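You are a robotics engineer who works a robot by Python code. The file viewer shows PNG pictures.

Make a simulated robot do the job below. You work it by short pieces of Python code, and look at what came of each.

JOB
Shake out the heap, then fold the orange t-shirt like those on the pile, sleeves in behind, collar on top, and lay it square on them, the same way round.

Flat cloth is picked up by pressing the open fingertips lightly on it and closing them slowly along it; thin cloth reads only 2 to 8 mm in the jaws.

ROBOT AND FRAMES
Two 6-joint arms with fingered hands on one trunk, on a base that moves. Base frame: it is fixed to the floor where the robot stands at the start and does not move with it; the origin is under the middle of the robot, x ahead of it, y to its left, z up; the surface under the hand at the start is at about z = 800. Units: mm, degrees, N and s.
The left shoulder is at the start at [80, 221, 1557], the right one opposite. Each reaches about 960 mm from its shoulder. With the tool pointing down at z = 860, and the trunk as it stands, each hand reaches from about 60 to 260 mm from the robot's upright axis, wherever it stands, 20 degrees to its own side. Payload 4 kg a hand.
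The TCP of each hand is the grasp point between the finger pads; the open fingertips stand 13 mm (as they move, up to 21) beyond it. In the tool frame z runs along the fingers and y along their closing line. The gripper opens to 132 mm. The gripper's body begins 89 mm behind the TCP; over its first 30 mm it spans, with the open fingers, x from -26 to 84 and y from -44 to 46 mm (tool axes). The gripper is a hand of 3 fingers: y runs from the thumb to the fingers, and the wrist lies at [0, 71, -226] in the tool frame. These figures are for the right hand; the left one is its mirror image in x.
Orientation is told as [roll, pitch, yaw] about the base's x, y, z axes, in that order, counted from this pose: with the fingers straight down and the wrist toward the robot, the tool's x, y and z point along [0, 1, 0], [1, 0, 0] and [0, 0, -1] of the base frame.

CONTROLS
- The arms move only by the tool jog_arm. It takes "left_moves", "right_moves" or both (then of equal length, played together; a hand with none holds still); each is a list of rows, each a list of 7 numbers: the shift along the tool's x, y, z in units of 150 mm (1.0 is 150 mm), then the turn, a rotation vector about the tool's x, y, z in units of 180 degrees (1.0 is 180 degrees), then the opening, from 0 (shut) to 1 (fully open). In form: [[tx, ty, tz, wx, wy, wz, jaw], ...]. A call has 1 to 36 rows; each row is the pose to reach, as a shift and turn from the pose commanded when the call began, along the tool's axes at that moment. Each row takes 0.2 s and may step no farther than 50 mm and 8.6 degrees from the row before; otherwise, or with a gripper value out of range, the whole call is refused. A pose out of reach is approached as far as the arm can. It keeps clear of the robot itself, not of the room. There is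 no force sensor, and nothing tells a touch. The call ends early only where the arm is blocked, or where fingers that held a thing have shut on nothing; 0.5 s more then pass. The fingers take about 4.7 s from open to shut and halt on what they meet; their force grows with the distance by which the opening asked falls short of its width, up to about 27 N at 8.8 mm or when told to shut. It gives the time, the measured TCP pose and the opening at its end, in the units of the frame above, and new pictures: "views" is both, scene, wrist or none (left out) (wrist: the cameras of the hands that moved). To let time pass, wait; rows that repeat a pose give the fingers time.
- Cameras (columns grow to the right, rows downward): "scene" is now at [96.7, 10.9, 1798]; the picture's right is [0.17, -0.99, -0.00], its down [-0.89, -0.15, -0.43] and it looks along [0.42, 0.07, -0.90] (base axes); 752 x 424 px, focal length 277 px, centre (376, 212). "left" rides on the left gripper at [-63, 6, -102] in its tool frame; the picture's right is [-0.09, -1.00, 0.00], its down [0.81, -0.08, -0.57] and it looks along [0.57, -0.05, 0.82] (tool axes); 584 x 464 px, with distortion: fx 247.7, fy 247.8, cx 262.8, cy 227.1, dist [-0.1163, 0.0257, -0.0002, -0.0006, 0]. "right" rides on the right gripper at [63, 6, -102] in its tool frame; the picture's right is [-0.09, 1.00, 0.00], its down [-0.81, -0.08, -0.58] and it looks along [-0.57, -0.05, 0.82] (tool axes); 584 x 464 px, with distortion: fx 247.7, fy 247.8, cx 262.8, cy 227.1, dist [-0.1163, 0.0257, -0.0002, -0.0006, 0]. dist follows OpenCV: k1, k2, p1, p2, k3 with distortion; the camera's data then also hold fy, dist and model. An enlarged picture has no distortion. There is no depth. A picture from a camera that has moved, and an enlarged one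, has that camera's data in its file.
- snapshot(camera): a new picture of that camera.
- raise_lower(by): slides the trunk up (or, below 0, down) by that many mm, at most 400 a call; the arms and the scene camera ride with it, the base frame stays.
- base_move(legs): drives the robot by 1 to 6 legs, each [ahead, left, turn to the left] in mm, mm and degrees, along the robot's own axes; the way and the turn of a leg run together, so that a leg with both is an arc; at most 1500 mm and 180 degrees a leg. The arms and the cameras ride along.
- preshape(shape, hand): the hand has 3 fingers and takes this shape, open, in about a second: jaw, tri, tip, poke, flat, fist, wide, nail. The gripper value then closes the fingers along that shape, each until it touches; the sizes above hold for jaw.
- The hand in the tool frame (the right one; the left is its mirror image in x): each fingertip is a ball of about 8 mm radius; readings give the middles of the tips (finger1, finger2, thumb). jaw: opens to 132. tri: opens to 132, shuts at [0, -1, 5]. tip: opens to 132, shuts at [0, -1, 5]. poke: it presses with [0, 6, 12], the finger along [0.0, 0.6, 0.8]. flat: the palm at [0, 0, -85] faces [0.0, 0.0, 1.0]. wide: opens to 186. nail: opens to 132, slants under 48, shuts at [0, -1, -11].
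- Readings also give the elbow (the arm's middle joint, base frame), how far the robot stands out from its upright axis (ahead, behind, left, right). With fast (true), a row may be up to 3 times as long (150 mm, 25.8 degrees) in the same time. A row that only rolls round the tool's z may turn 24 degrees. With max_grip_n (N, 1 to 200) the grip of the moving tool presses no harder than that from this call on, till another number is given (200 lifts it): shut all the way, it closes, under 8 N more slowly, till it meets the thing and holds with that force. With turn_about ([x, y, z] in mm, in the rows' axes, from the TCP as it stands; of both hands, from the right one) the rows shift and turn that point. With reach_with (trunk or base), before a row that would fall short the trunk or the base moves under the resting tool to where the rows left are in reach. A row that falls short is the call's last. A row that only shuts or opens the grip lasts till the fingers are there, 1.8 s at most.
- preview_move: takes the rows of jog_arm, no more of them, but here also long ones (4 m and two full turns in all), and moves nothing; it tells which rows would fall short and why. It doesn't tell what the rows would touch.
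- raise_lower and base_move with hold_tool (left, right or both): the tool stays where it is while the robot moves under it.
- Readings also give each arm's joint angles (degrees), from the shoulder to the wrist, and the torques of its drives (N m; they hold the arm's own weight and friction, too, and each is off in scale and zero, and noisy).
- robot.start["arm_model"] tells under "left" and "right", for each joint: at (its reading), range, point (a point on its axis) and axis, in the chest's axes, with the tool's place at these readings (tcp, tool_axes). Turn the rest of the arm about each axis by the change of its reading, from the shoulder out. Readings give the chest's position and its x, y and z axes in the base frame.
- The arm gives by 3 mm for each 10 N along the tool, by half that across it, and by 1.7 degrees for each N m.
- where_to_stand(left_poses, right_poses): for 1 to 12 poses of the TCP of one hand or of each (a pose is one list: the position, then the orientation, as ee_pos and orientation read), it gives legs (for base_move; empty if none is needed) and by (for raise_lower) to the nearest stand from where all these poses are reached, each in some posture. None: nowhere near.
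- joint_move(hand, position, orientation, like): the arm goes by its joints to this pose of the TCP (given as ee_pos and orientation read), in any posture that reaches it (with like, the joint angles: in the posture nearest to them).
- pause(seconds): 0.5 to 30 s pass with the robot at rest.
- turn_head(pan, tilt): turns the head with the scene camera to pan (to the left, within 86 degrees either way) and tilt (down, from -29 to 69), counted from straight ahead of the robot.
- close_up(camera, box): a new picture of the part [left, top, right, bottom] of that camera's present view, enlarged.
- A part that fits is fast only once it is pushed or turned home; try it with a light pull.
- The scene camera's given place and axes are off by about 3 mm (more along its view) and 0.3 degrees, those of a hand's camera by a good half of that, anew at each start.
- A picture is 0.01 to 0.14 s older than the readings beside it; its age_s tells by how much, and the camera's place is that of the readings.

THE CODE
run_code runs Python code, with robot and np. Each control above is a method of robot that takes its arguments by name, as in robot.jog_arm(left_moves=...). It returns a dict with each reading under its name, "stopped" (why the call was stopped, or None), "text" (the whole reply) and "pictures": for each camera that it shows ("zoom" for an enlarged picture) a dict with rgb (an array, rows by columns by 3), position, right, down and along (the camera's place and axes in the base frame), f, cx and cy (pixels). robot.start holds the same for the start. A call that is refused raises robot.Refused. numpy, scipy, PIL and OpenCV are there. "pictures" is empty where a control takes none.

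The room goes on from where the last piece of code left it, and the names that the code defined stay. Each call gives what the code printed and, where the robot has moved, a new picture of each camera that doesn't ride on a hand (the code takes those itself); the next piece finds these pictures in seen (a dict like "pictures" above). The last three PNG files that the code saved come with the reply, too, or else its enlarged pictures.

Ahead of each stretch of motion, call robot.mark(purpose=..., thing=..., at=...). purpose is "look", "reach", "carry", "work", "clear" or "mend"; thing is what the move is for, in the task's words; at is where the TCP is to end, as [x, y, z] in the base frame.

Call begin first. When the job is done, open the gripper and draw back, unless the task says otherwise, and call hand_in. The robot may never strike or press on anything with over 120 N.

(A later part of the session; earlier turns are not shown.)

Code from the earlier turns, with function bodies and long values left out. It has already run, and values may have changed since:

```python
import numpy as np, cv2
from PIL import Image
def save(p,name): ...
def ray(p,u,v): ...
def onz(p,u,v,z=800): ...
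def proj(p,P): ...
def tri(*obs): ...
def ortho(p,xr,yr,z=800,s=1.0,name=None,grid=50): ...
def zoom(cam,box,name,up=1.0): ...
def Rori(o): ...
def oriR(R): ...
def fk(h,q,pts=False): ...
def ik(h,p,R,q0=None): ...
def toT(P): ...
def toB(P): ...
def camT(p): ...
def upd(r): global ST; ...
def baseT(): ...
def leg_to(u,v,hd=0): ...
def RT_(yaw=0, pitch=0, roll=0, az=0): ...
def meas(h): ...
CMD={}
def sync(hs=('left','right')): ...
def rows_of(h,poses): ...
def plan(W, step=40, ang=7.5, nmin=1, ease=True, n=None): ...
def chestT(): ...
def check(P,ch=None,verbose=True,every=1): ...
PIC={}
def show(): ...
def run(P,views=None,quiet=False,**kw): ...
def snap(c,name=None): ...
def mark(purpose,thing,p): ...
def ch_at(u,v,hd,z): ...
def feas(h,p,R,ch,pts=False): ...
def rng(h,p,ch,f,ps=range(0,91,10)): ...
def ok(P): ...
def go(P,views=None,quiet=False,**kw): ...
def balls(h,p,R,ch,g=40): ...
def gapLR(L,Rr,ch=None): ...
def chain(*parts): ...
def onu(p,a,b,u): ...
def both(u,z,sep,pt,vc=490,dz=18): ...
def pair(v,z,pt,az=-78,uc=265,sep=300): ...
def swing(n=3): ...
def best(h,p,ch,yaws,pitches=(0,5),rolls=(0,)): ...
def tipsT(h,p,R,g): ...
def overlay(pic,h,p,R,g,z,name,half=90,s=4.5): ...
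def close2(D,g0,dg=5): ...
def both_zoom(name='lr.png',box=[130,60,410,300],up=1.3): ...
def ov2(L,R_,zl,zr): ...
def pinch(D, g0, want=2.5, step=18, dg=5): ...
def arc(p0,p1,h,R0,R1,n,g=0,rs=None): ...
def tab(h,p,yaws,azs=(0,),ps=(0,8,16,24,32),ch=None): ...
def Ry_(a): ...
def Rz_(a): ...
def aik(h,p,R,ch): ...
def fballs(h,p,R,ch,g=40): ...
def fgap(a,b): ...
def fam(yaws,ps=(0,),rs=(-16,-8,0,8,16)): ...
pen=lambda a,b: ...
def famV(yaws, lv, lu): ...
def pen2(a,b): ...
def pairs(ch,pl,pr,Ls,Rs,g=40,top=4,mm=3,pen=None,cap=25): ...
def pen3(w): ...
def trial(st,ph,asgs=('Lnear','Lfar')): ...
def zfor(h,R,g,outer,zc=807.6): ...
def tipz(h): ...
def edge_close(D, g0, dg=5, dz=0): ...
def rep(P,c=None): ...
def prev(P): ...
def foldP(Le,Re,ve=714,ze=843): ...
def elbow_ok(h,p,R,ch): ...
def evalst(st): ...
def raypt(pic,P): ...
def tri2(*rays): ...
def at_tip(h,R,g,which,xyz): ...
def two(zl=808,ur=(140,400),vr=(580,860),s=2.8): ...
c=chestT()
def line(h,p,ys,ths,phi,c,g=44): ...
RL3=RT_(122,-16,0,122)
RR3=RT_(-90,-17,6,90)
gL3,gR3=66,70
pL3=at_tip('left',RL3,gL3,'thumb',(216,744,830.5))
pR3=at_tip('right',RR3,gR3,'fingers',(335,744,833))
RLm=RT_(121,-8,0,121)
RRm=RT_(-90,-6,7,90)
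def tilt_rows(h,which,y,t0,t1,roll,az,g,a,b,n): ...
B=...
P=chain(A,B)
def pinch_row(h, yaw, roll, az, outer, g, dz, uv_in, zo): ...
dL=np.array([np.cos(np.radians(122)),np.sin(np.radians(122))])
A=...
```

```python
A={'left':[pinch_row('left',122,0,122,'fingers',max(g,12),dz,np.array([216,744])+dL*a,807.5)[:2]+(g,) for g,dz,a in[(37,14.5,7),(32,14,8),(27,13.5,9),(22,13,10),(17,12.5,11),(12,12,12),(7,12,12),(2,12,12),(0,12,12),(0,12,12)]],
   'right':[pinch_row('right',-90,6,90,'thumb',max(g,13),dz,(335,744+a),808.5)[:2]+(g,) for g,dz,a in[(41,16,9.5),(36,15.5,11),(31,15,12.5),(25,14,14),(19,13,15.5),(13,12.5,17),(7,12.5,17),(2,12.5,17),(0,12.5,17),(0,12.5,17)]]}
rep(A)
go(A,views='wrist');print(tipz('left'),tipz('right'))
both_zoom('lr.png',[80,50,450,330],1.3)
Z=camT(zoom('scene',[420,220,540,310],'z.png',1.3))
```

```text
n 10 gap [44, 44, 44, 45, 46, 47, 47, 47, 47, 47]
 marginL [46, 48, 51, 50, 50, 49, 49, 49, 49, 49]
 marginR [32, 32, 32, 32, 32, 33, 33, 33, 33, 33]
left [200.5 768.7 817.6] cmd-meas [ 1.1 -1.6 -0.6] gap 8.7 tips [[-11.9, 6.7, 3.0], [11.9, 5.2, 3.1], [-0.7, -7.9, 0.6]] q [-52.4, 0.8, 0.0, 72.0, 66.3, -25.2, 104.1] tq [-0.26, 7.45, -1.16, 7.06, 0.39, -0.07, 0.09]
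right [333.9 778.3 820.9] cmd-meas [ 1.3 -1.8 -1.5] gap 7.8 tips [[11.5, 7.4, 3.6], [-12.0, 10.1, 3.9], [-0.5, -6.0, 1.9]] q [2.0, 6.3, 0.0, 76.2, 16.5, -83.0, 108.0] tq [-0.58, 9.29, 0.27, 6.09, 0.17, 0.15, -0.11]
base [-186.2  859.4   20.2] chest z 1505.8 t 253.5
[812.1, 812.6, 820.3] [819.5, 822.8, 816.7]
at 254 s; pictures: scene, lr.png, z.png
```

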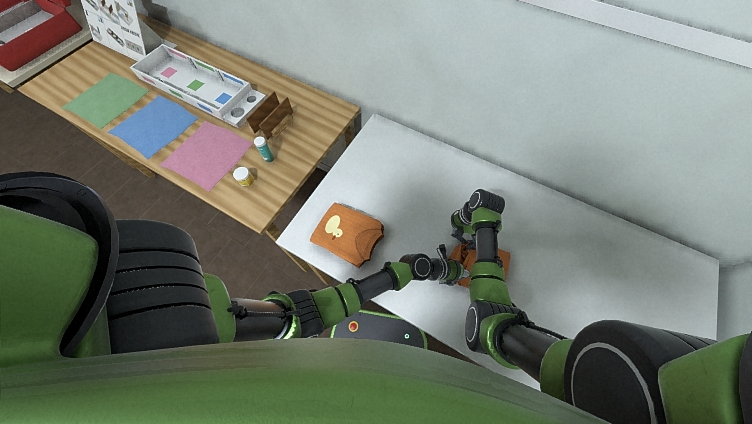

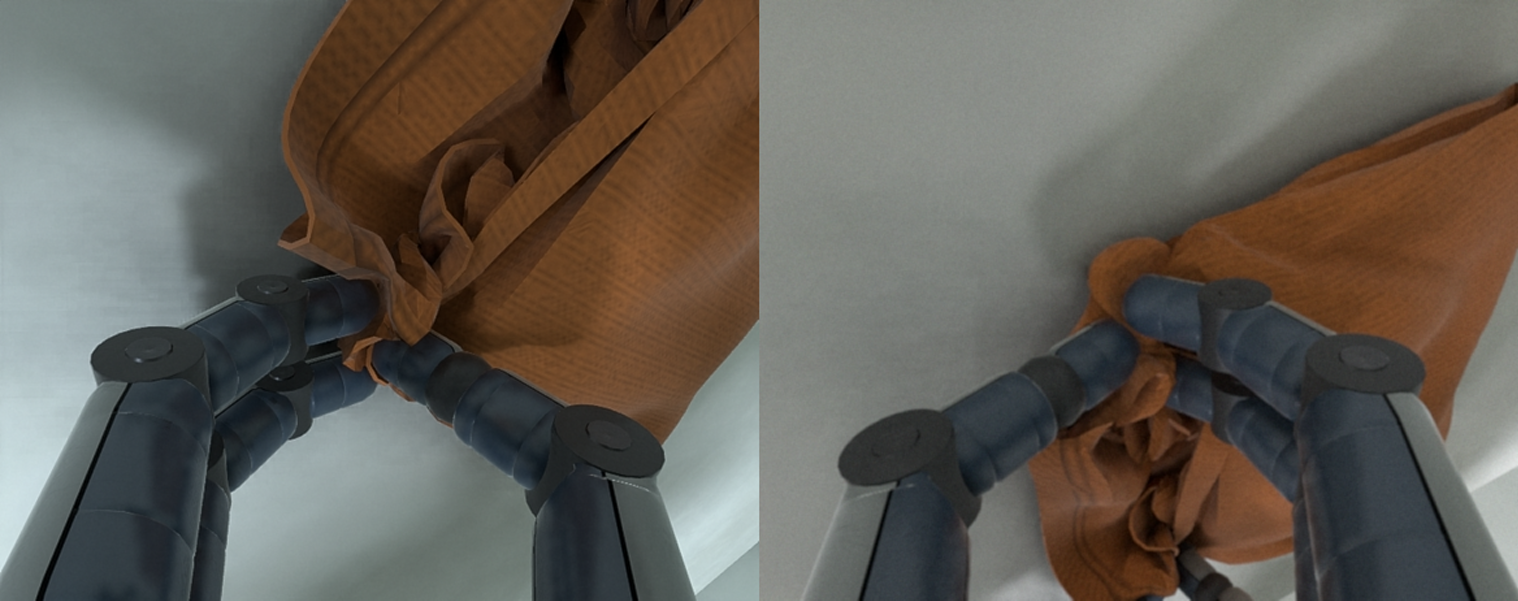

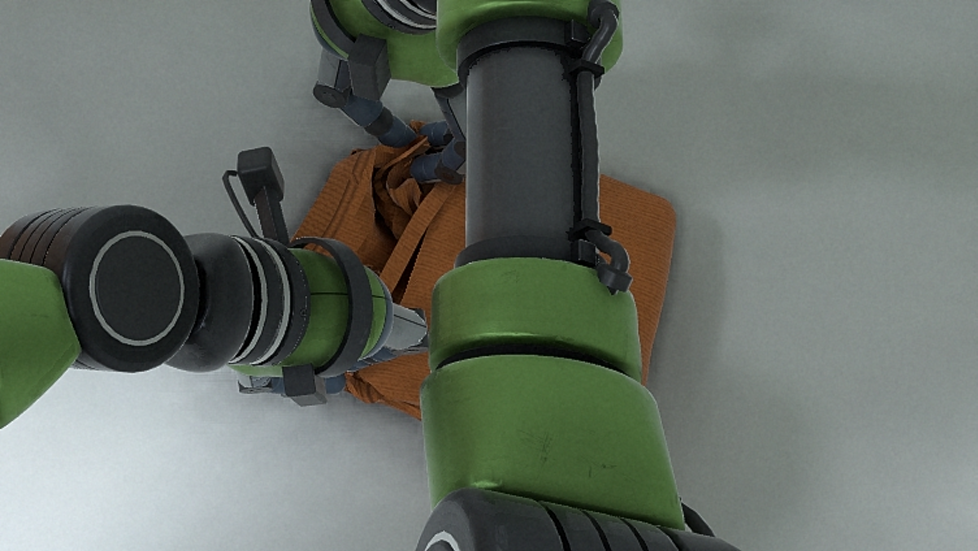

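```python
mark('carry','folded orange t-shirt',(160,1095,860))
P=plan({'left':[((201,768,850),RT_(120,-19,0,120),0),((200,776,905),RT_(117,-10,-4,105),0)],
        'right':[((335,776,851),RT_(-90,-20,6,90),0),((335,780,905),RT_(-90,-10,7,90),0)]},step=22)
rep(P)
go(P,views='both')
Image.fromarray(cv2.resize(np.hstack([PIC['left']['rgb'],PIC['right']['rgb']]),None,fx=1.4,fy=1.4,interpolation=cv2.INTER_CUBIC)).save('lr.png')
Z=camT(zoom('scene',[420,215,560,320],'z.png',1.3))
```

```text
n 5 gap [45, 41, 39, 39, 38]
 marginL [52, 49, 39, 34, 32]
 marginR [31, 27, 23, 20, 19]
left [199.4 777.4 905.9] cmd-meas [ 0.6 -1.4 -0.9] gap 8.7 tips [[-12.4, 5.8, 3.5], [11.9, 5.2, 3.1], [1.3, -6.8, -0.1]] q [-54.0, 2.1, 0.0, 91.3, 27.7, -49.3, 140.6] tq [-0.96, 9.59, -0.86, 7.58, 0.44, 0.47, -0.04]
right [333.5 781.2 906.3] cmd-meas [ 1.5 -1.2 -1.3] gap 5.1 tips [[12.5, 6.4, 3.8], [-12.0, 10.1, 3.9], [-0.1, -6.5, 1.4]] q [9.9, 3.0, 0.0, 94.4, 30.9, -96.8, 106.5] tq [-0.19, 9.39, 0.51, 6.8, 0.47, -0.02, -0.02]
base [-186.2  859.4   20.2] chest z 1505.8 t 256.2
at 256 s; pictures: scene, lr.png, z.png
```

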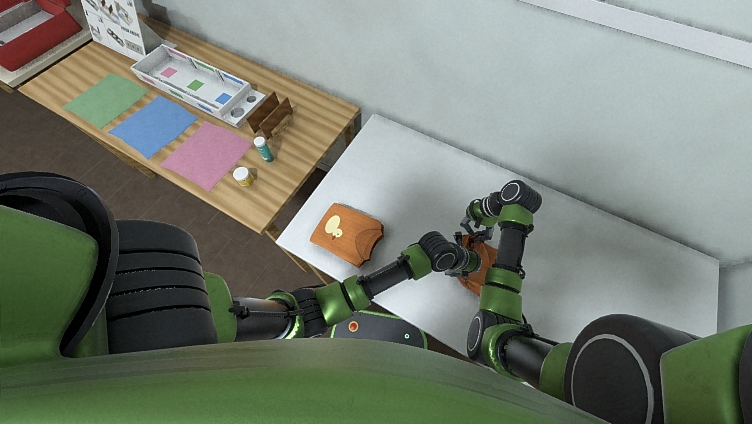

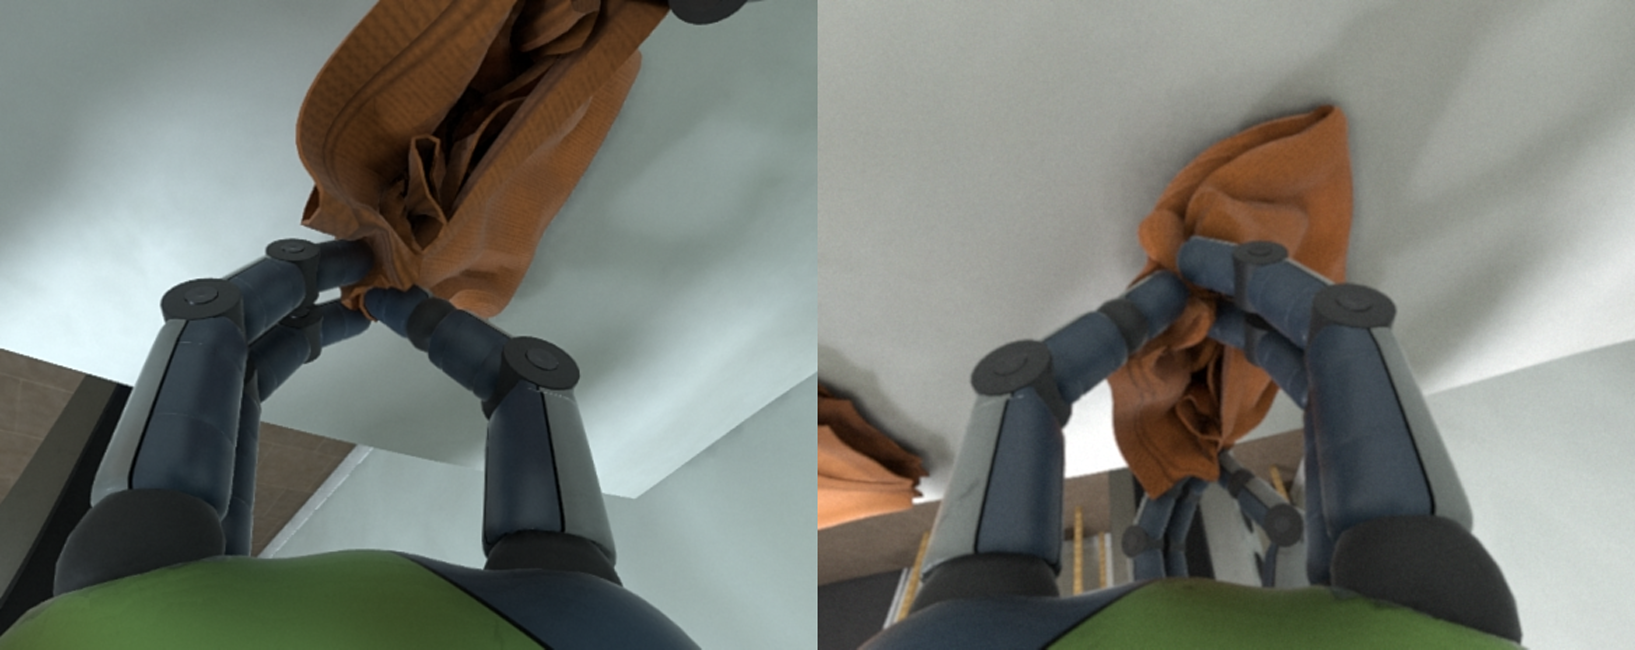

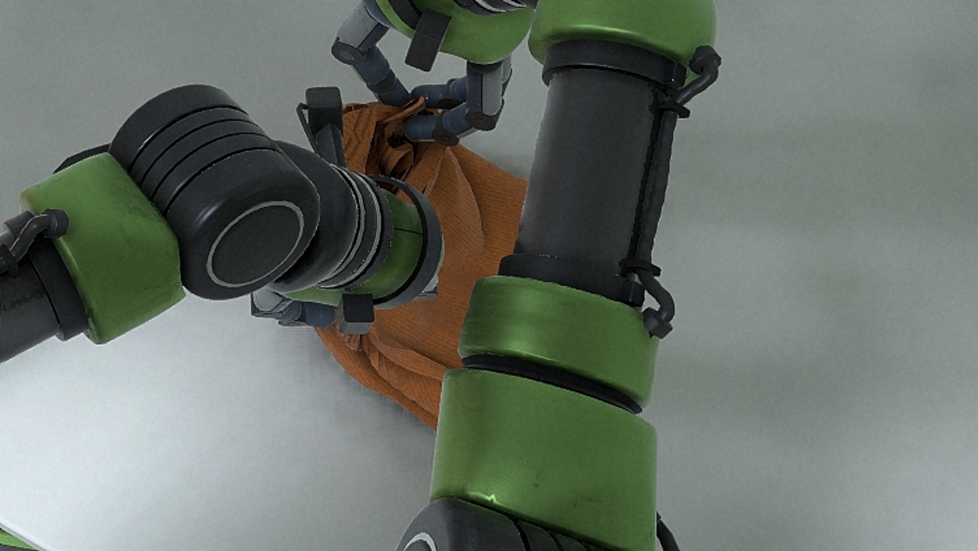

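```python
P=plan({'left':[((194,812,975),RT_(115,-4,-9,90),0),((165,930,1045),RT_(115,0,-10,90),0),((108,1140,1052),RT_(116,8,-9,90),0),((84,1252,1040),RT_(118,15,-7,90),0)],
        'right':[((329,816,975),RT_(-90,-4,8,90),0),((300,934,1045),RT_(-90,0,8,90),0),((243,1144,1052),RT_(-90,6,8,90),0),((219,1256,1040),RT_(-90,10,8,90),0)]},step=38)
rep(P);print(prev(P))
```

```text
n 15 gap [39, 35, 32, 37, 45, 46, 46, 46, 45, 45, 45, 44, 43, 42, 41]
 marginL [31, 30, 30, 31, 25, 20, 17, 14, 12, 11, 10, 10, 8, 7, 6]
 marginR [16, 13, 11, 11, 12, 14, 17, 21, 25, 28, 26, 24, 23, 23, 23]
every row is in reach
at 256 s; pictures: scene
```

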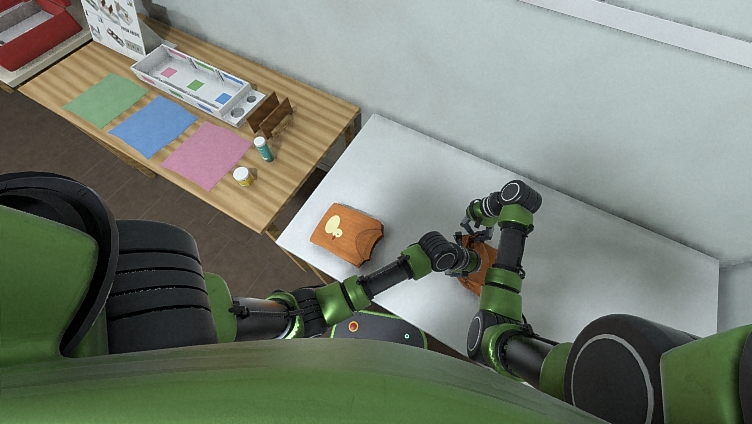

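```python
P=plan({'left':[((194,812,975),RT_(115,-4,-9,90),0),((165,930,1045),RT_(115,0,-10,90),0)],
        'right':[((329,816,975),RT_(-90,-4,8,90),0),((300,934,1045),RT_(-90,0,8,90),0)]},step=36)
go(P,views='both')
Image.fromarray(cv2.resize(np.hstack([PIC['left']['rgb'],PIC['right']['rgb']]),None,fx=1.4,fy=1.4,interpolation=cv2.INTER_CUBIC)).save('lr.png')
Z=camT(zoom('scene',[370,170,510,290],'z.png',1.3))
```

```text
left [ 163.9  932.  1045.5] cmd-meas [ 1.1 -2.  -0.5] gap 8.7 tips [[-12.4, 5.8, 3.5], [11.9, 5.2, 3.1], [1.3, -6.8, -0.1]] q [-39.1, -8.6, 0.0, 127.8, 25.5, -81.3, 135.3] tq [-1.39, 5.83, -0.85, 7.55, 0.4, 0.43, 0.02]
right [ 298.6  936.  1045.7] cmd-meas [ 1.4 -2.  -0.7] gap 4.2 tips [[12.5, 6.4, 3.8], [-12.5, 9.9, 4.2], [-0.1, -6.5, 1.4]] q [-7.0, 8.1, 0.0, 110.5, 39.1, -101.0, 133.6] tq [-0.3, 10.99, 0.38, 6.28, 0.58, 0.39, -0.06]
base [-186.2  859.4   20.2] chest z 1505.8 t 258.3
at 259 s; pictures: scene, lr.png, z.png
```

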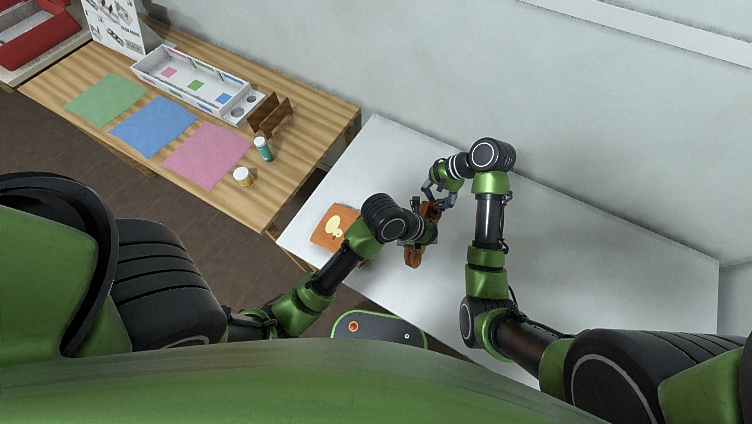

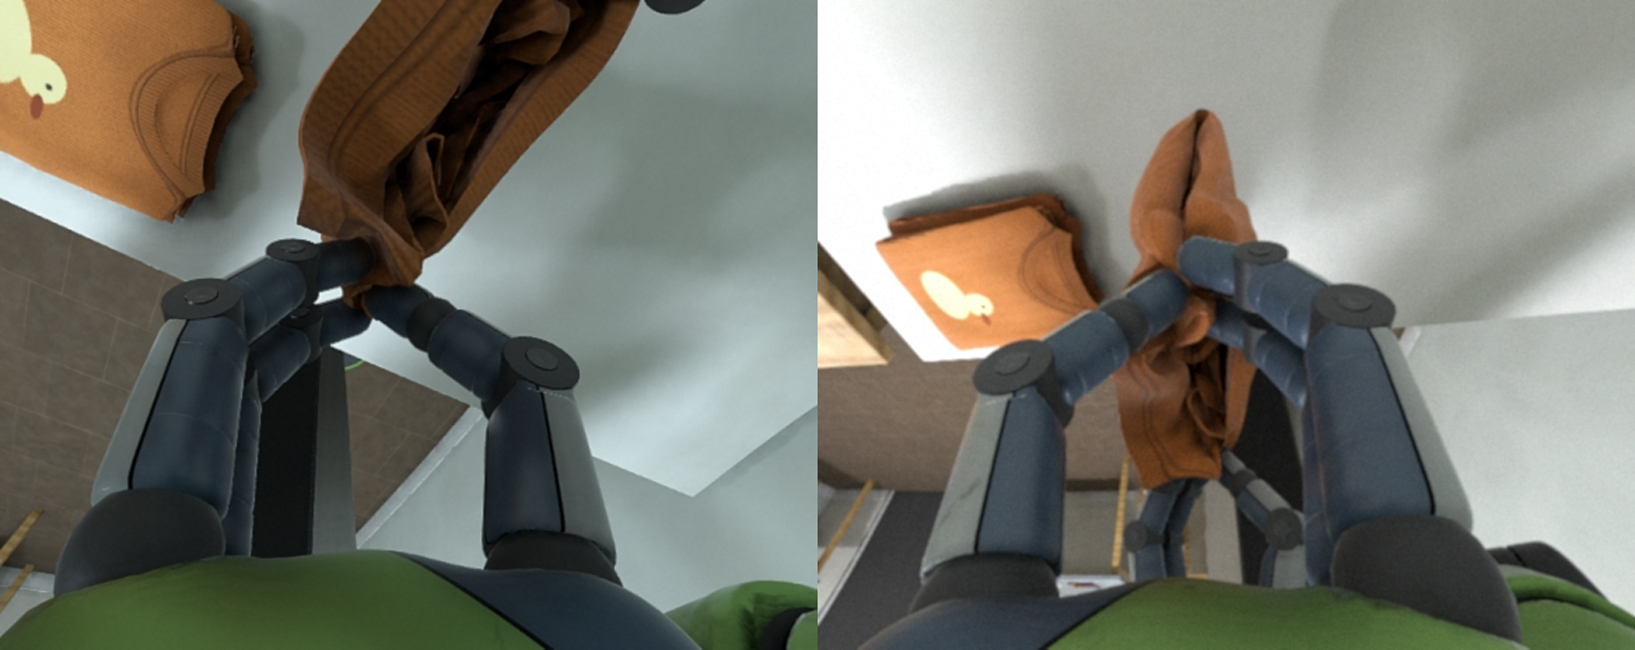

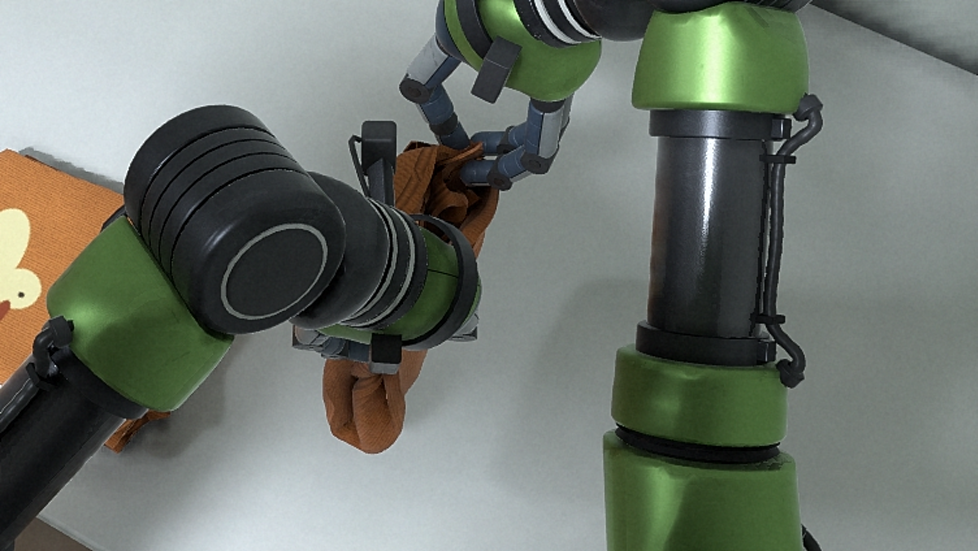

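```python
for z in(860,875,890):
    print(z,'far',onz(PIC['right'],1201/1.4-584,110/1.4,z).round(1),'near',onz(Z,372/1.3,452/1.3,z).round(1))
print(PIC['right']['position'],Z['position'])
for z in(826,833):
    print('pile neck tips by left cam',onz(PIC['left'],246/1.4,78/1.4,z).round(1),onz(PIC['left'],218/1.4,165/1.4,z).round(1),'duck eye',onz(PIC['left'],49/1.4,87/1.4,z).round(1))
    print('pile fold corner by right cam',onz(PIC['right'],878/1.4-584,243/1.4,z).round(1))
```

```text
860 far [320.1 919.8 860. ] near [148.4 900.6 860. ]
875 far [323.1 920.4 875. ] near [144.1 900.6 875. ]
890 far [326.1 921.  890. ] near [139.9 900.6 890. ]
[ 375.36569132  930.56033001 1138.8       ] [-103.02163777  900.24575653 1747.3       ]
pile neck tips by left cam [ 215.4 1052.5  826. ] [ 141.3 1047.3  826. ] duck eye [ 135.4 1193.6  826. ]
pile fold corner by right cam [ 230.3 1275.3  826. ]
pile neck tips by left cam [ 215.1 1050.6  833. ] [ 142.6 1045.6  833. ] duck eye [ 136.8 1188.7  833. ]
pile fold corner by right cam [ 233.5 1267.6  833. ]
at 259 s; pictures: none, as the robot has not moved
```

```python
P=plan({'left':[((112,1120,1042),RT_(116,8,-9,90),0),((82,1262,1026),RT_(116,16,-7,90),0)],
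        'right':[((247,1122,1042),RT_(-90,8,8,90),0),((217,1262,1026),RT_(-90,14,8,90),0)]},step=36)
rep(P)
go(P,views='both')
Image.fromarray(cv2.resize(np.hstack([PIC['left']['rgb'],PIC['right']['rgb']]),None,fx=1.4,fy=1.4,interpolation=cv2.INTER_CUBIC)).save('lr.png')
Z=camT(zoom('scene',[255,160,405,285],'z.png',1.3))
```

```text
n 10 gap [46, 46, 46, 46, 46, 46, 45, 43, 42, 42]
 marginL [19, 16, 14, 12, 11, 11, 12, 9, 7, 6]
 marginR [16, 20, 24, 28, 29, 27, 26, 26, 26, 27]
left [  81.3 1264.  1025.2] cmd-meas [ 0.7 -2.   0.8] gap 8.7 tips [[-12.4, 5.8, 3.5], [11.9, 5.2, 3.1], [1.3, -6.8, -0.1]] q [18.8, -14.0, 0.0, 131.1, 32.9, -108.6, 85.3] tq [-0.27, 3.28, -0.32, 7.61, 0.43, 0.1, 0.03]
right [ 216.3 1264.  1026.1] cmd-meas [ 0.7 -2.  -0.1] gap 3.9 tips [[12.2, 5.7, 3.7], [-12.5, 9.9, 4.2], [-0.1, -6.5, 1.4]] q [-38.5, 25.9, 0.0, 77.5, 35.0, -60.7, 146.2] tq [-0.25, 17.08, 0.26, 7.43, 0.41, 0.58, -0.07]
base [-186.2  859.4   20.2] chest z 1505.8 t 263.6
at 264 s; pictures: scene, lr.png, z.png
```

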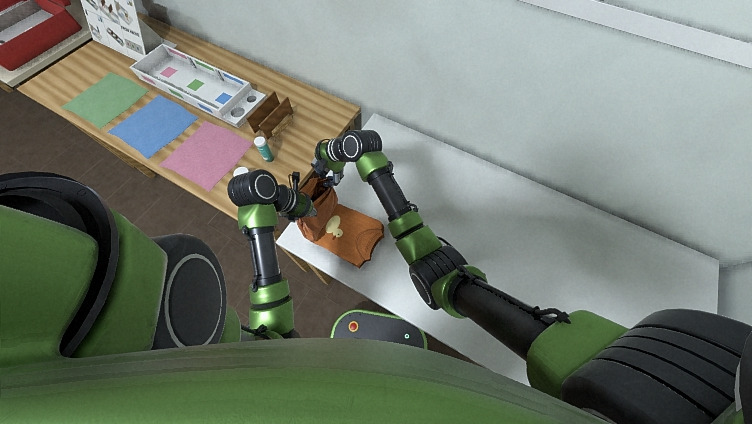

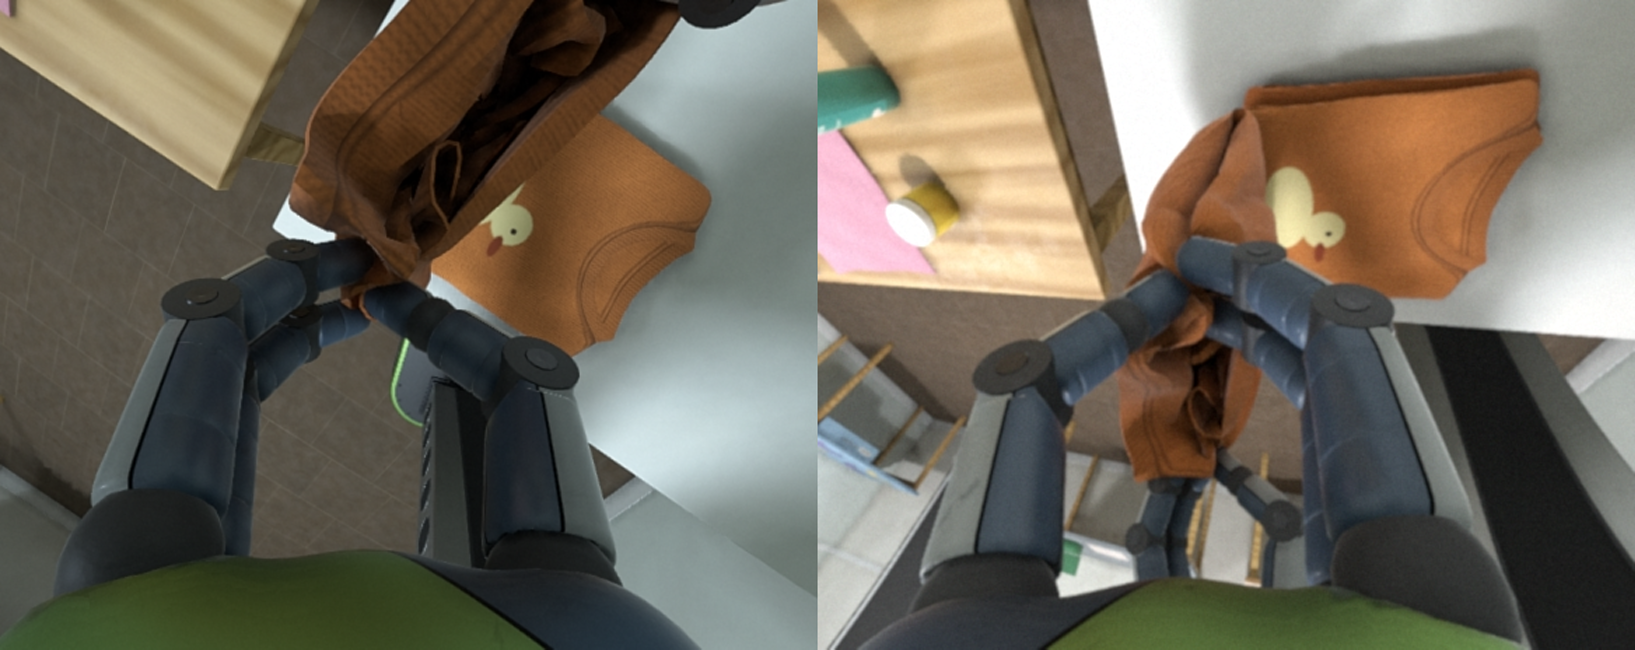

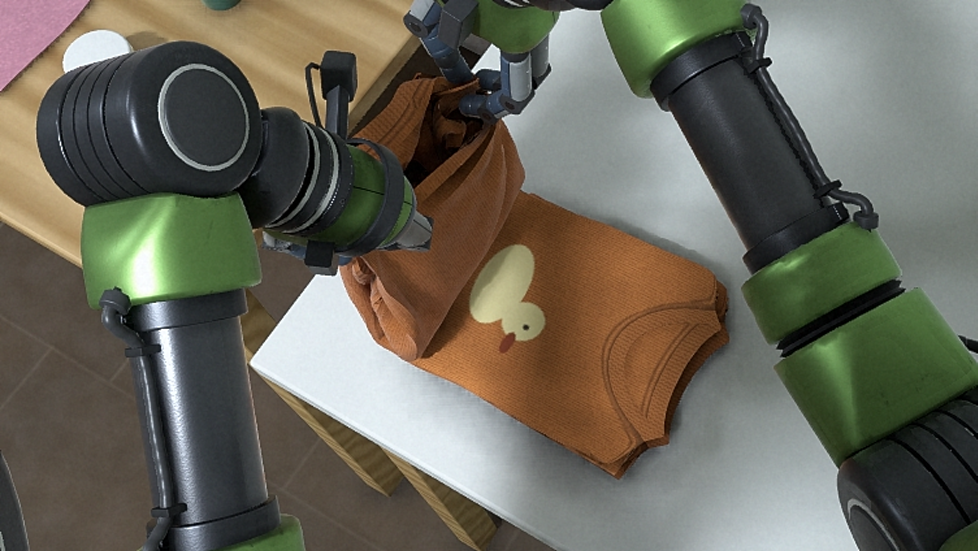

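```python
print(tri((PIC['right'],1243/1.4-584,109/1.4),(Z,522/1.3,186/1.3)))
for z in(840,850,860,870):
    print(z,'far R',onz(PIC['right'],1243/1.4-584,109/1.4,z).round(1),'far S',onz(Z,522/1.3,186/1.3,z).round(1),'near',onz(Z,413/1.3,359/1.3,z).round(1),'mid',onz(Z,470/1.3,278/1.3,z).round(1))
for z in(826,832):
    print('pile far corner R',onz(PIC['right'],1250/1.4-584,108/1.4,z).round(1))
```

```text
(array([ 236.20261455, 1261.56456402,  833.7726321 ]), [array([ 1.5, -0.9]), array([-1.5, -0.2])])
840 far R [ 236.7 1262.4  840. ] far S [ 234.5 1257.5  840. ] near [  64.4 1248.3  840. ] mid [ 143.6 1248.3  840. ]
850 far R [ 238.7 1261.4  850. ] far S [ 230.8 1253.6  850. ] near [  62.5 1244.5  850. ] mid [ 140.9 1244.5  850. ]
860 far R [ 240.8 1260.4  860. ] far S [ 227.1 1249.7  860. ] near [  60.7 1240.7  860. ] mid [ 138.2 1240.7  860. ]
870 far R [ 242.8 1259.4  870. ] far S [ 223.3 1245.8  870. ] near [  58.8 1236.9  870. ] mid [ 135.4 1236.9  870. ]
pile far corner R [ 234.3 1258.6  826. ]
pile far corner R [ 235.5 1258.1  832. ]
at 264 s; pictures: none, as the robot has not moved
```

```python
Z2=camT(zoom('scene',[298,195,362,250],'z.png',1.4))
ZR=camT(zoom('right',[255,35,375,150],'zr.png',1.4))
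# the pile's outline, as measured before, drawn into the scene zoom
im=np.array(Image.open('z.png').convert('RGB'))
for p in[(62,1262,828),(100,1270,828),(150,1274,828),(200,1274,828),(235,1270,828)]:
    x,y=proj(Z2,p)*1.4;cv2.circle(im,(int(x),int(y)),4,(0,255,0),-1)
Image.fromarray(im).save('z.png')
```

```text
at 264 s; pictures: zr.png, z.png
```

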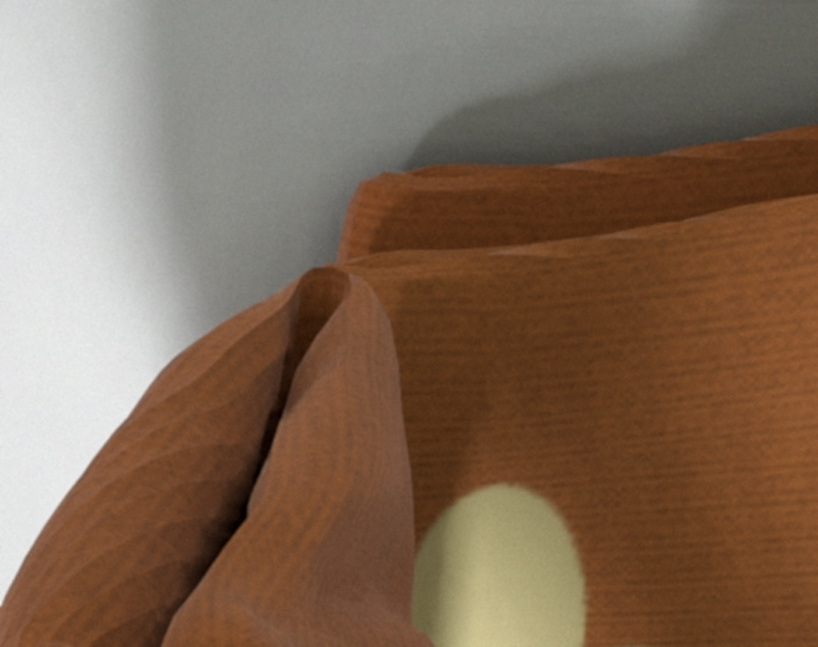

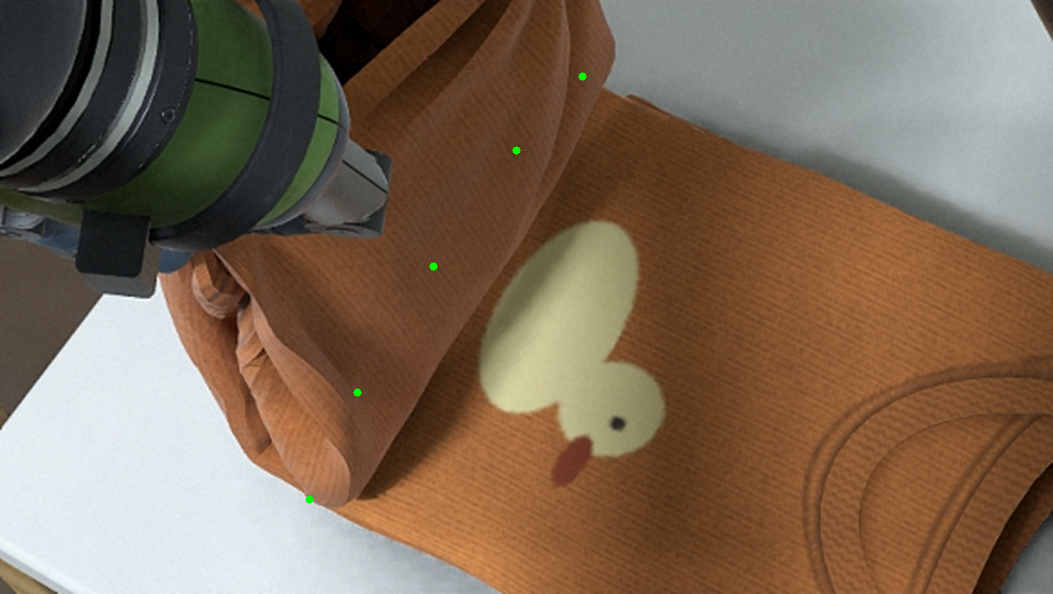

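```python
mark('carry','folded orange t-shirt',(158,1095,866))
P=plan({'left':[((82,1270,1020),RT_(116,16,-7,90),0),((83,1246,1000),RT_(115,19,-8,90),0),((87,1168,950),RT_(113,28,-9,90),0),((90,1116,898),RT_(111,36,-8,90),0),((91,1093,866),RT_(110,41,-7,90),0)],
        'right':[((217,1270,1020),RT_(-90,14,8,90),0),((218,1247,1000),RT_(-90,18,8,90),0),((222,1170,950),RT_(-90,28,7,90),0),((226,1118,898),RT_(-90,36,6,90),0),((227,1096,866),RT_(-90,41,6,90),0)]},step=22)
rep(P)
go(P,views='both')
Image.fromarray(cv2.resize(np.hstack([PIC['left']['rgb'],PIC['right']['rgb']]),None,fx=1.4,fy=1.4,interpolation=cv2.INTER_CUBIC)).save('lr.png')
Z=camT(zoom('scene',[290,182,420,282],'z.png',1.3))
ortho(Z,(20,300),(1000,1320),z=848,s=3,name='o.png',grid=20)
```

```text
n 12 gap [42, 43, 43, 43, 42, 42, 41, 40, 38, 36, 35, 34]
 marginL [7, 12, 18, 18, 19, 21, 23, 26, 30, 35, 39, 42]
 marginR [27, 30, 35, 39, 44, 50, 57, 61, 59, 55, 51, 49]
left [  90.4 1095.   865.9] cmd-meas [ 0.6 -2.   0.1] gap 8.4 tips [[-12.4, 5.8, 3.5], [11.9, 5.2, 3.1], [1.3, -6.8, -0.1]] q [-43.2, -20.2, 0.0, 105.6, -10.1, -68.4, 128.4] tq [-0.19, 0.91, -0.95, 7.36, -0.01, 0.23, -0.02]
right [ 226.4 1097.9  866.1] cmd-meas [ 0.6 -1.9 -0.1] gap 3.9 tips [[12.2, 5.7, 3.7], [-12.5, 9.9, 4.2], [0.0, -7.1, 1.7]] q [-17.7, 0.3, 0.0, 71.7, 92.2, -53.8, 79.5] tq [-0.9, 8.74, -0.02, 6.13, 0.72, -0.08, -0.08]
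base [-186.2  859.4   20.2] chest z 1505.8 t 268.0
at 269 s; pictures: scene, lr.png, z.png, o.png
```

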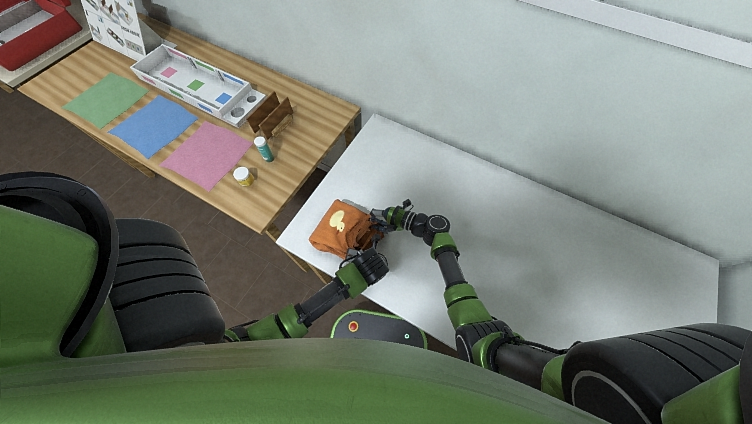

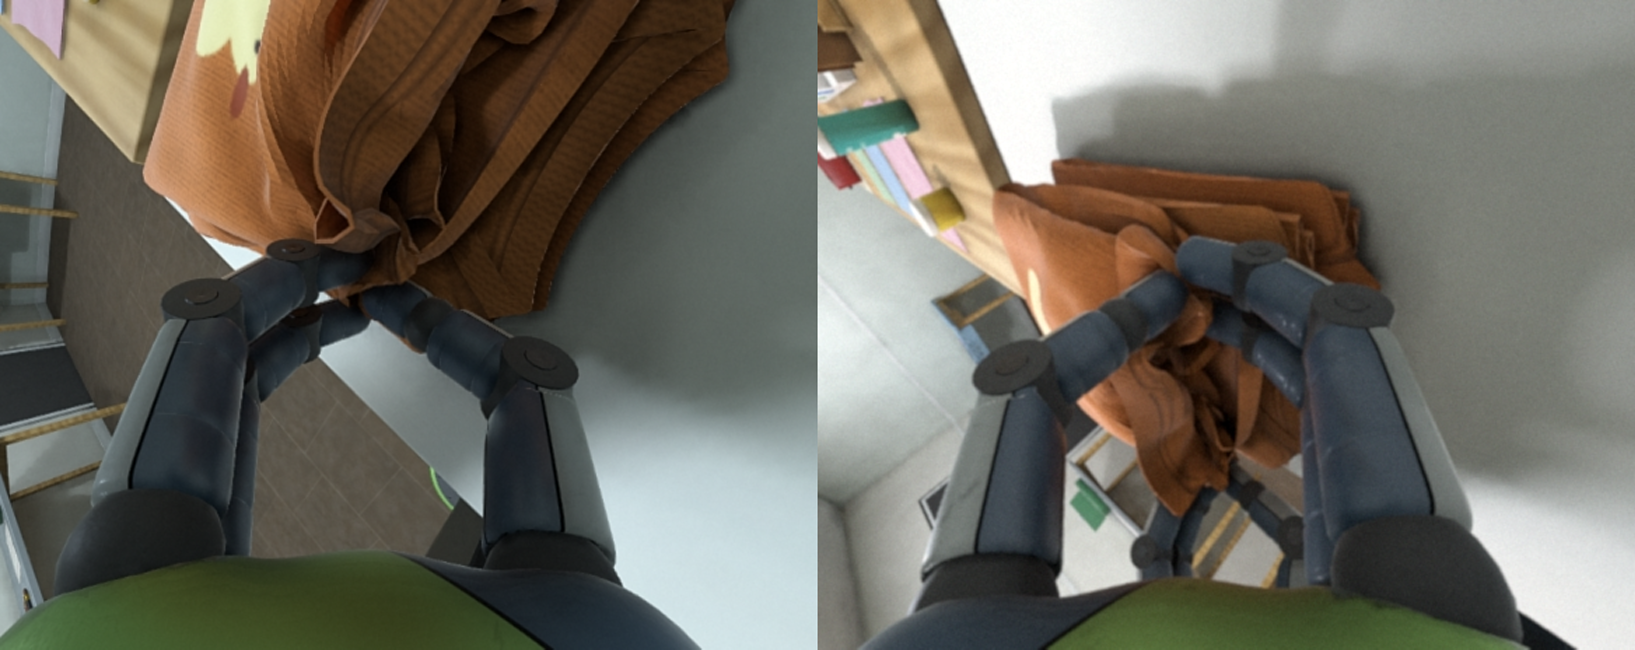

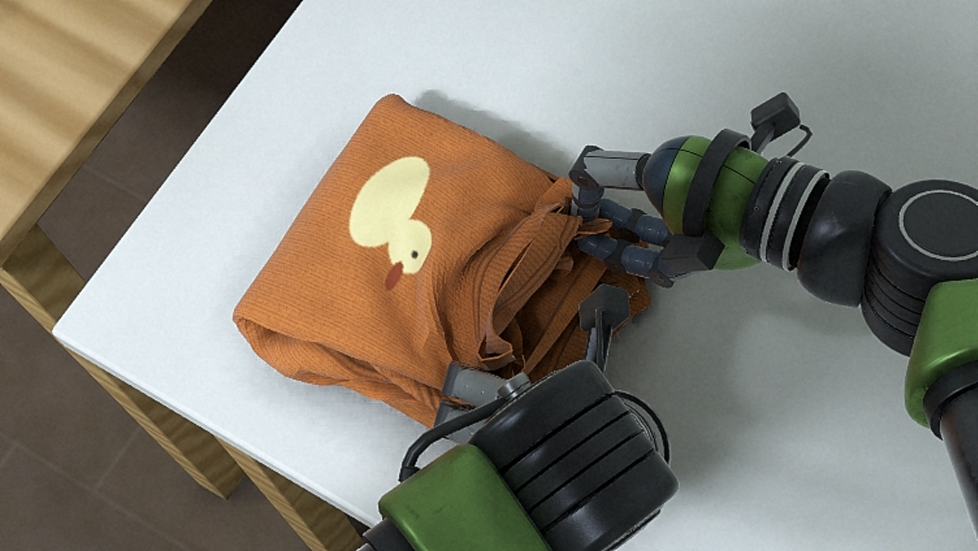

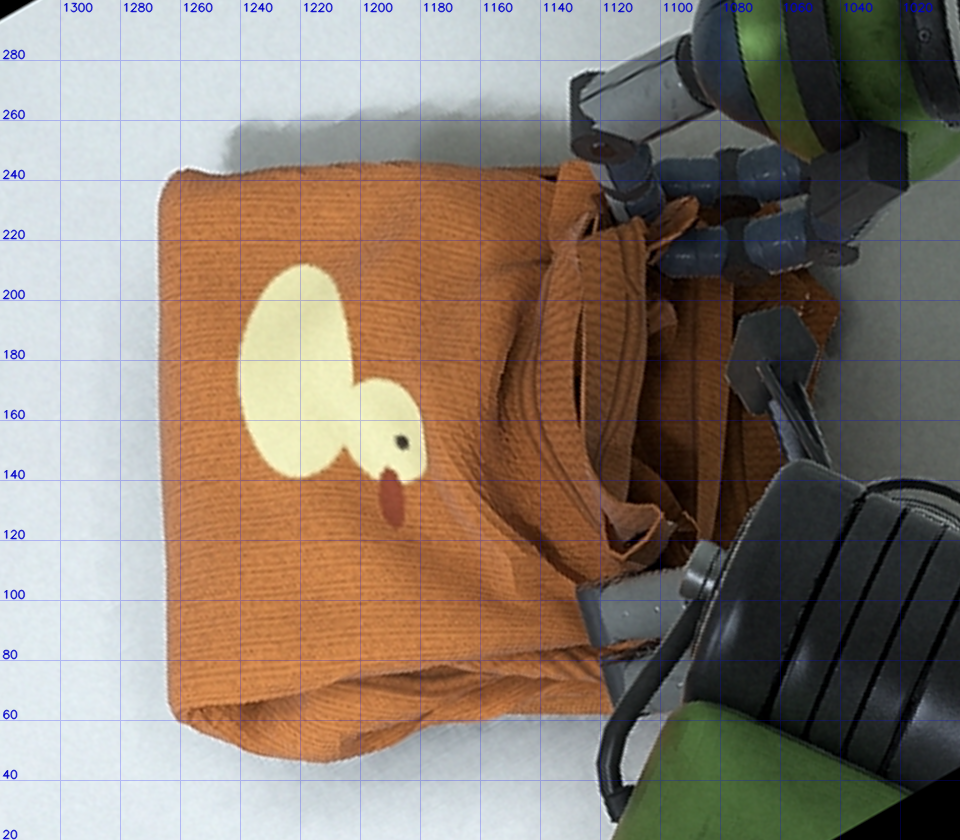

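```python
RL5=RT_(105,56,-6,90);RR5=RT_(-90,56,5,90)
P1=plan({'left':[((91,1089,867),RL5,0)],'right':[((228,1091,867),RR5,0)]},step=20)
def low(h,p,R,g):
    t=tipsT(h,np.array(p,float),R,g);return t[2] if h=='left' else (t[0]+t[1])/2
aL=low('left',(91,1089,867),RL5,6);aR=low('right',(228,1091,867),RR5,6);print(aL,aR)
P2={'left':[(at_tip('left',RL5,g,'thumb',aL+[0,-dv,-dz]),RL5,g) for g,dv,dz in[(14,0,3),(21,1,5),(28,3,7),(33,8,8)]],
    'right':[(at_tip('right',RR5,g,'fingers',aR+[0,-dv,-dz]),RR5,g) for g,dv,dz in[(13,0,3),(20,1,5),(27,3,7),(32,8,8)]]}
go(chain(P1,P2),quiet=True)
mark('clear','folded orange t-shirt',(160,1000,890))
pL=CMD['left'][0];pR=CMD['right'][0];print(pL,pR)
P=plan({'left':[(pL+[-1,-30,-1],RL5,33),(pL+[-2,-62,2],RL5,33),(pL+[-2,-92,20],RT_(103,50,-6,90),33)],
        'right':[(pR+[1,-30,-1],RR5,32),(pR+[2,-62,2],RR5,32),(pR+[4,-92,20],RT_(-90,50,5,90),32)]},step=18)
rep(P)
go(P,views='both')
Image.fromarray(cv2.resize(np.hstack([PIC['left']['rgb'],PIC['right']['rgb']]),None,fx=1.4,fy=1.4,interpolation=cv2.INTER_CUBIC)).save('lr.png')
Z=camT(zoom('scene',[290,182,420,282],'z.png',1.3))
ortho(Z,(20,300),(1000,1320),z=848,s=3,name='o.png',grid=20)
```

```text
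[  94.96135737 1085.73198282  855.54409709] [ 227.18594032 1088.81746846  854.8647677 ]
[  86.90830875 1088.46208003  869.47976261] [ 228.51132119 1090.27320273  869.76285616]
n 6 gap [32, 33, 35, 36, 36, 36]
 marginL [36, 33, 31, 29, 30, 29]
 marginR [37, 39, 41, 41, 41, 41]
STOPPED stopped in row 4 (right hand): the held thing left the tool; the commanded pose is now the measured one
!! ['left', 'right'] clock: 273.9
left_ee_pos: [159.3, 760.3, 871.3]
left_orientation: [-28.0, -50.4, 139.5]
left_finger_gap: 33.0
left_shape: jaw
left_fingertips: [[-12.5, 24.9, 5.1], [12.4, 24.3, 5.2], [-0.3, -27.4, 4.3]]
left_joint angles: [-62.5, -9.6, 0.0, 93.1, -22.3, -83.1, 143.2]
left_joint torques: [0.04, 4.82, -0.47, 6.47, -0.29, -0.26, 0.03]
left_elbow: [-141.0, 731.0, 1130.0]
right_ee_pos: [294.9, 814.0, 871.7]
right_orientation: [-7.1, 55.4, -72.5]
right_finger_gap: 31.5
right_shape: jaw
right_fingertips: [[12.2, 23.8, 5.3], [-11.9, 24.2, 4.8], [1.1, -24.4, 4.1]]
right_joint angles: [-4.4, -3.1, 0.0, 66.2, 105.8, -72.6, 63.6]
right_joint torques: [0.14, 6.17, 0.34, 6.2, 0.77, -0.6, -0.04]
right_elbow: [186.0, 402.0, 1129.0]
left joints allow a turn about the tool's z of: [60.0, -20.0]
right joints allow a turn about the tool's z of: [70.0, -260.0]
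trunk travel left (down, up): [-758.0, 82.0]
robot x, y, heading: [-31.1, 503.7, 41.3]
stands out: [510.0, 290.0, 320.0, 300.0]
chest position: [-30.1, 503.0, 1505.7]
chest axes: [[0.752, 0.6591, -0.0009], [-0.6591, 0.752, 0.0007], [0.0012, 0.0001, 1.0]]
head pan, tilt: [9.6, 64.6]
stopped in row 4 (right hand): the held thing left the tool; the commanded pose is now the measured one
left [  83.8 1030.2  871.3] cmd-meas [0. 0. 0.] gap 33.0 tips [[-12.5, 24.9, 5.1], [12.4, 24.3, 5.2], [-0.3, -27.4, 4.3]] q [-62.5, -9.6, 0.0, 93.1, -22.3, -83.1, 143.2] tq [0.04, 4.82, -0.47, 6.47, -0.29, -0.26, 0.03]
right [ 229.6 1031.5  871.7] cmd-meas [0. 0. 0.] gap 31.5 tips [[12.2, 23.8, 5.3], [-11.9, 24.2, 4.8], [1.1, -24.4, 4.1]] q [-4.4, -3.1, 0.0, 66.2, 105.8, -72.6, 63.6] tq [0.14, 6.17, 0.34, 6.2, 0.77, -0.6, -0.04]
base [-186.2  859.4   20.2] chest z 1505.7 t 273.9
Traceback (most recent call last):
  File "code156", line 14, in <module>
    go(P,views='both')
    ~~^^^^^^^^^^^^^^^^
  File "code21", line 15, in go
    if r.get('stopped') or any(np.linalg.norm(meas(h)[0]-want[h])>12 for h in P): raise RuntimeError('ended early')
                                                                                  ^^^^^^^^^^^^^^^^^^^^^^^^^^^^^^^^^
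RuntimeError: ended early
at 274 s; pictures: scene
```

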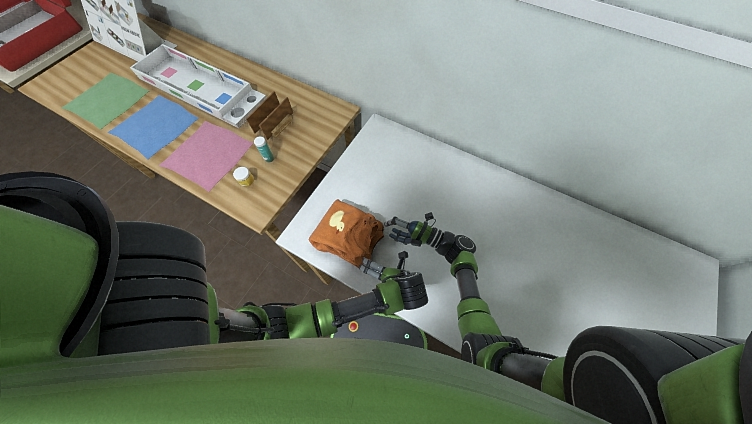

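```python
sync()
PIC['left']=snap('left');PIC['right']=snap('right')
Image.fromarray(cv2.resize(np.hstack([PIC['left']['rgb'],PIC['right']['rgb']]),None,fx=1.4,fy=1.4,interpolation=cv2.INTER_CUBIC)).save('lr.png')
Z=camT(zoom('scene',[292,188,412,280],'z.png',1.5))
ortho(Z,(20,300),(1000,1320),z=848,s=3,name='o.png',grid=20)
```

```text
at 274 s; pictures: lr.png, z.png, o.png
```

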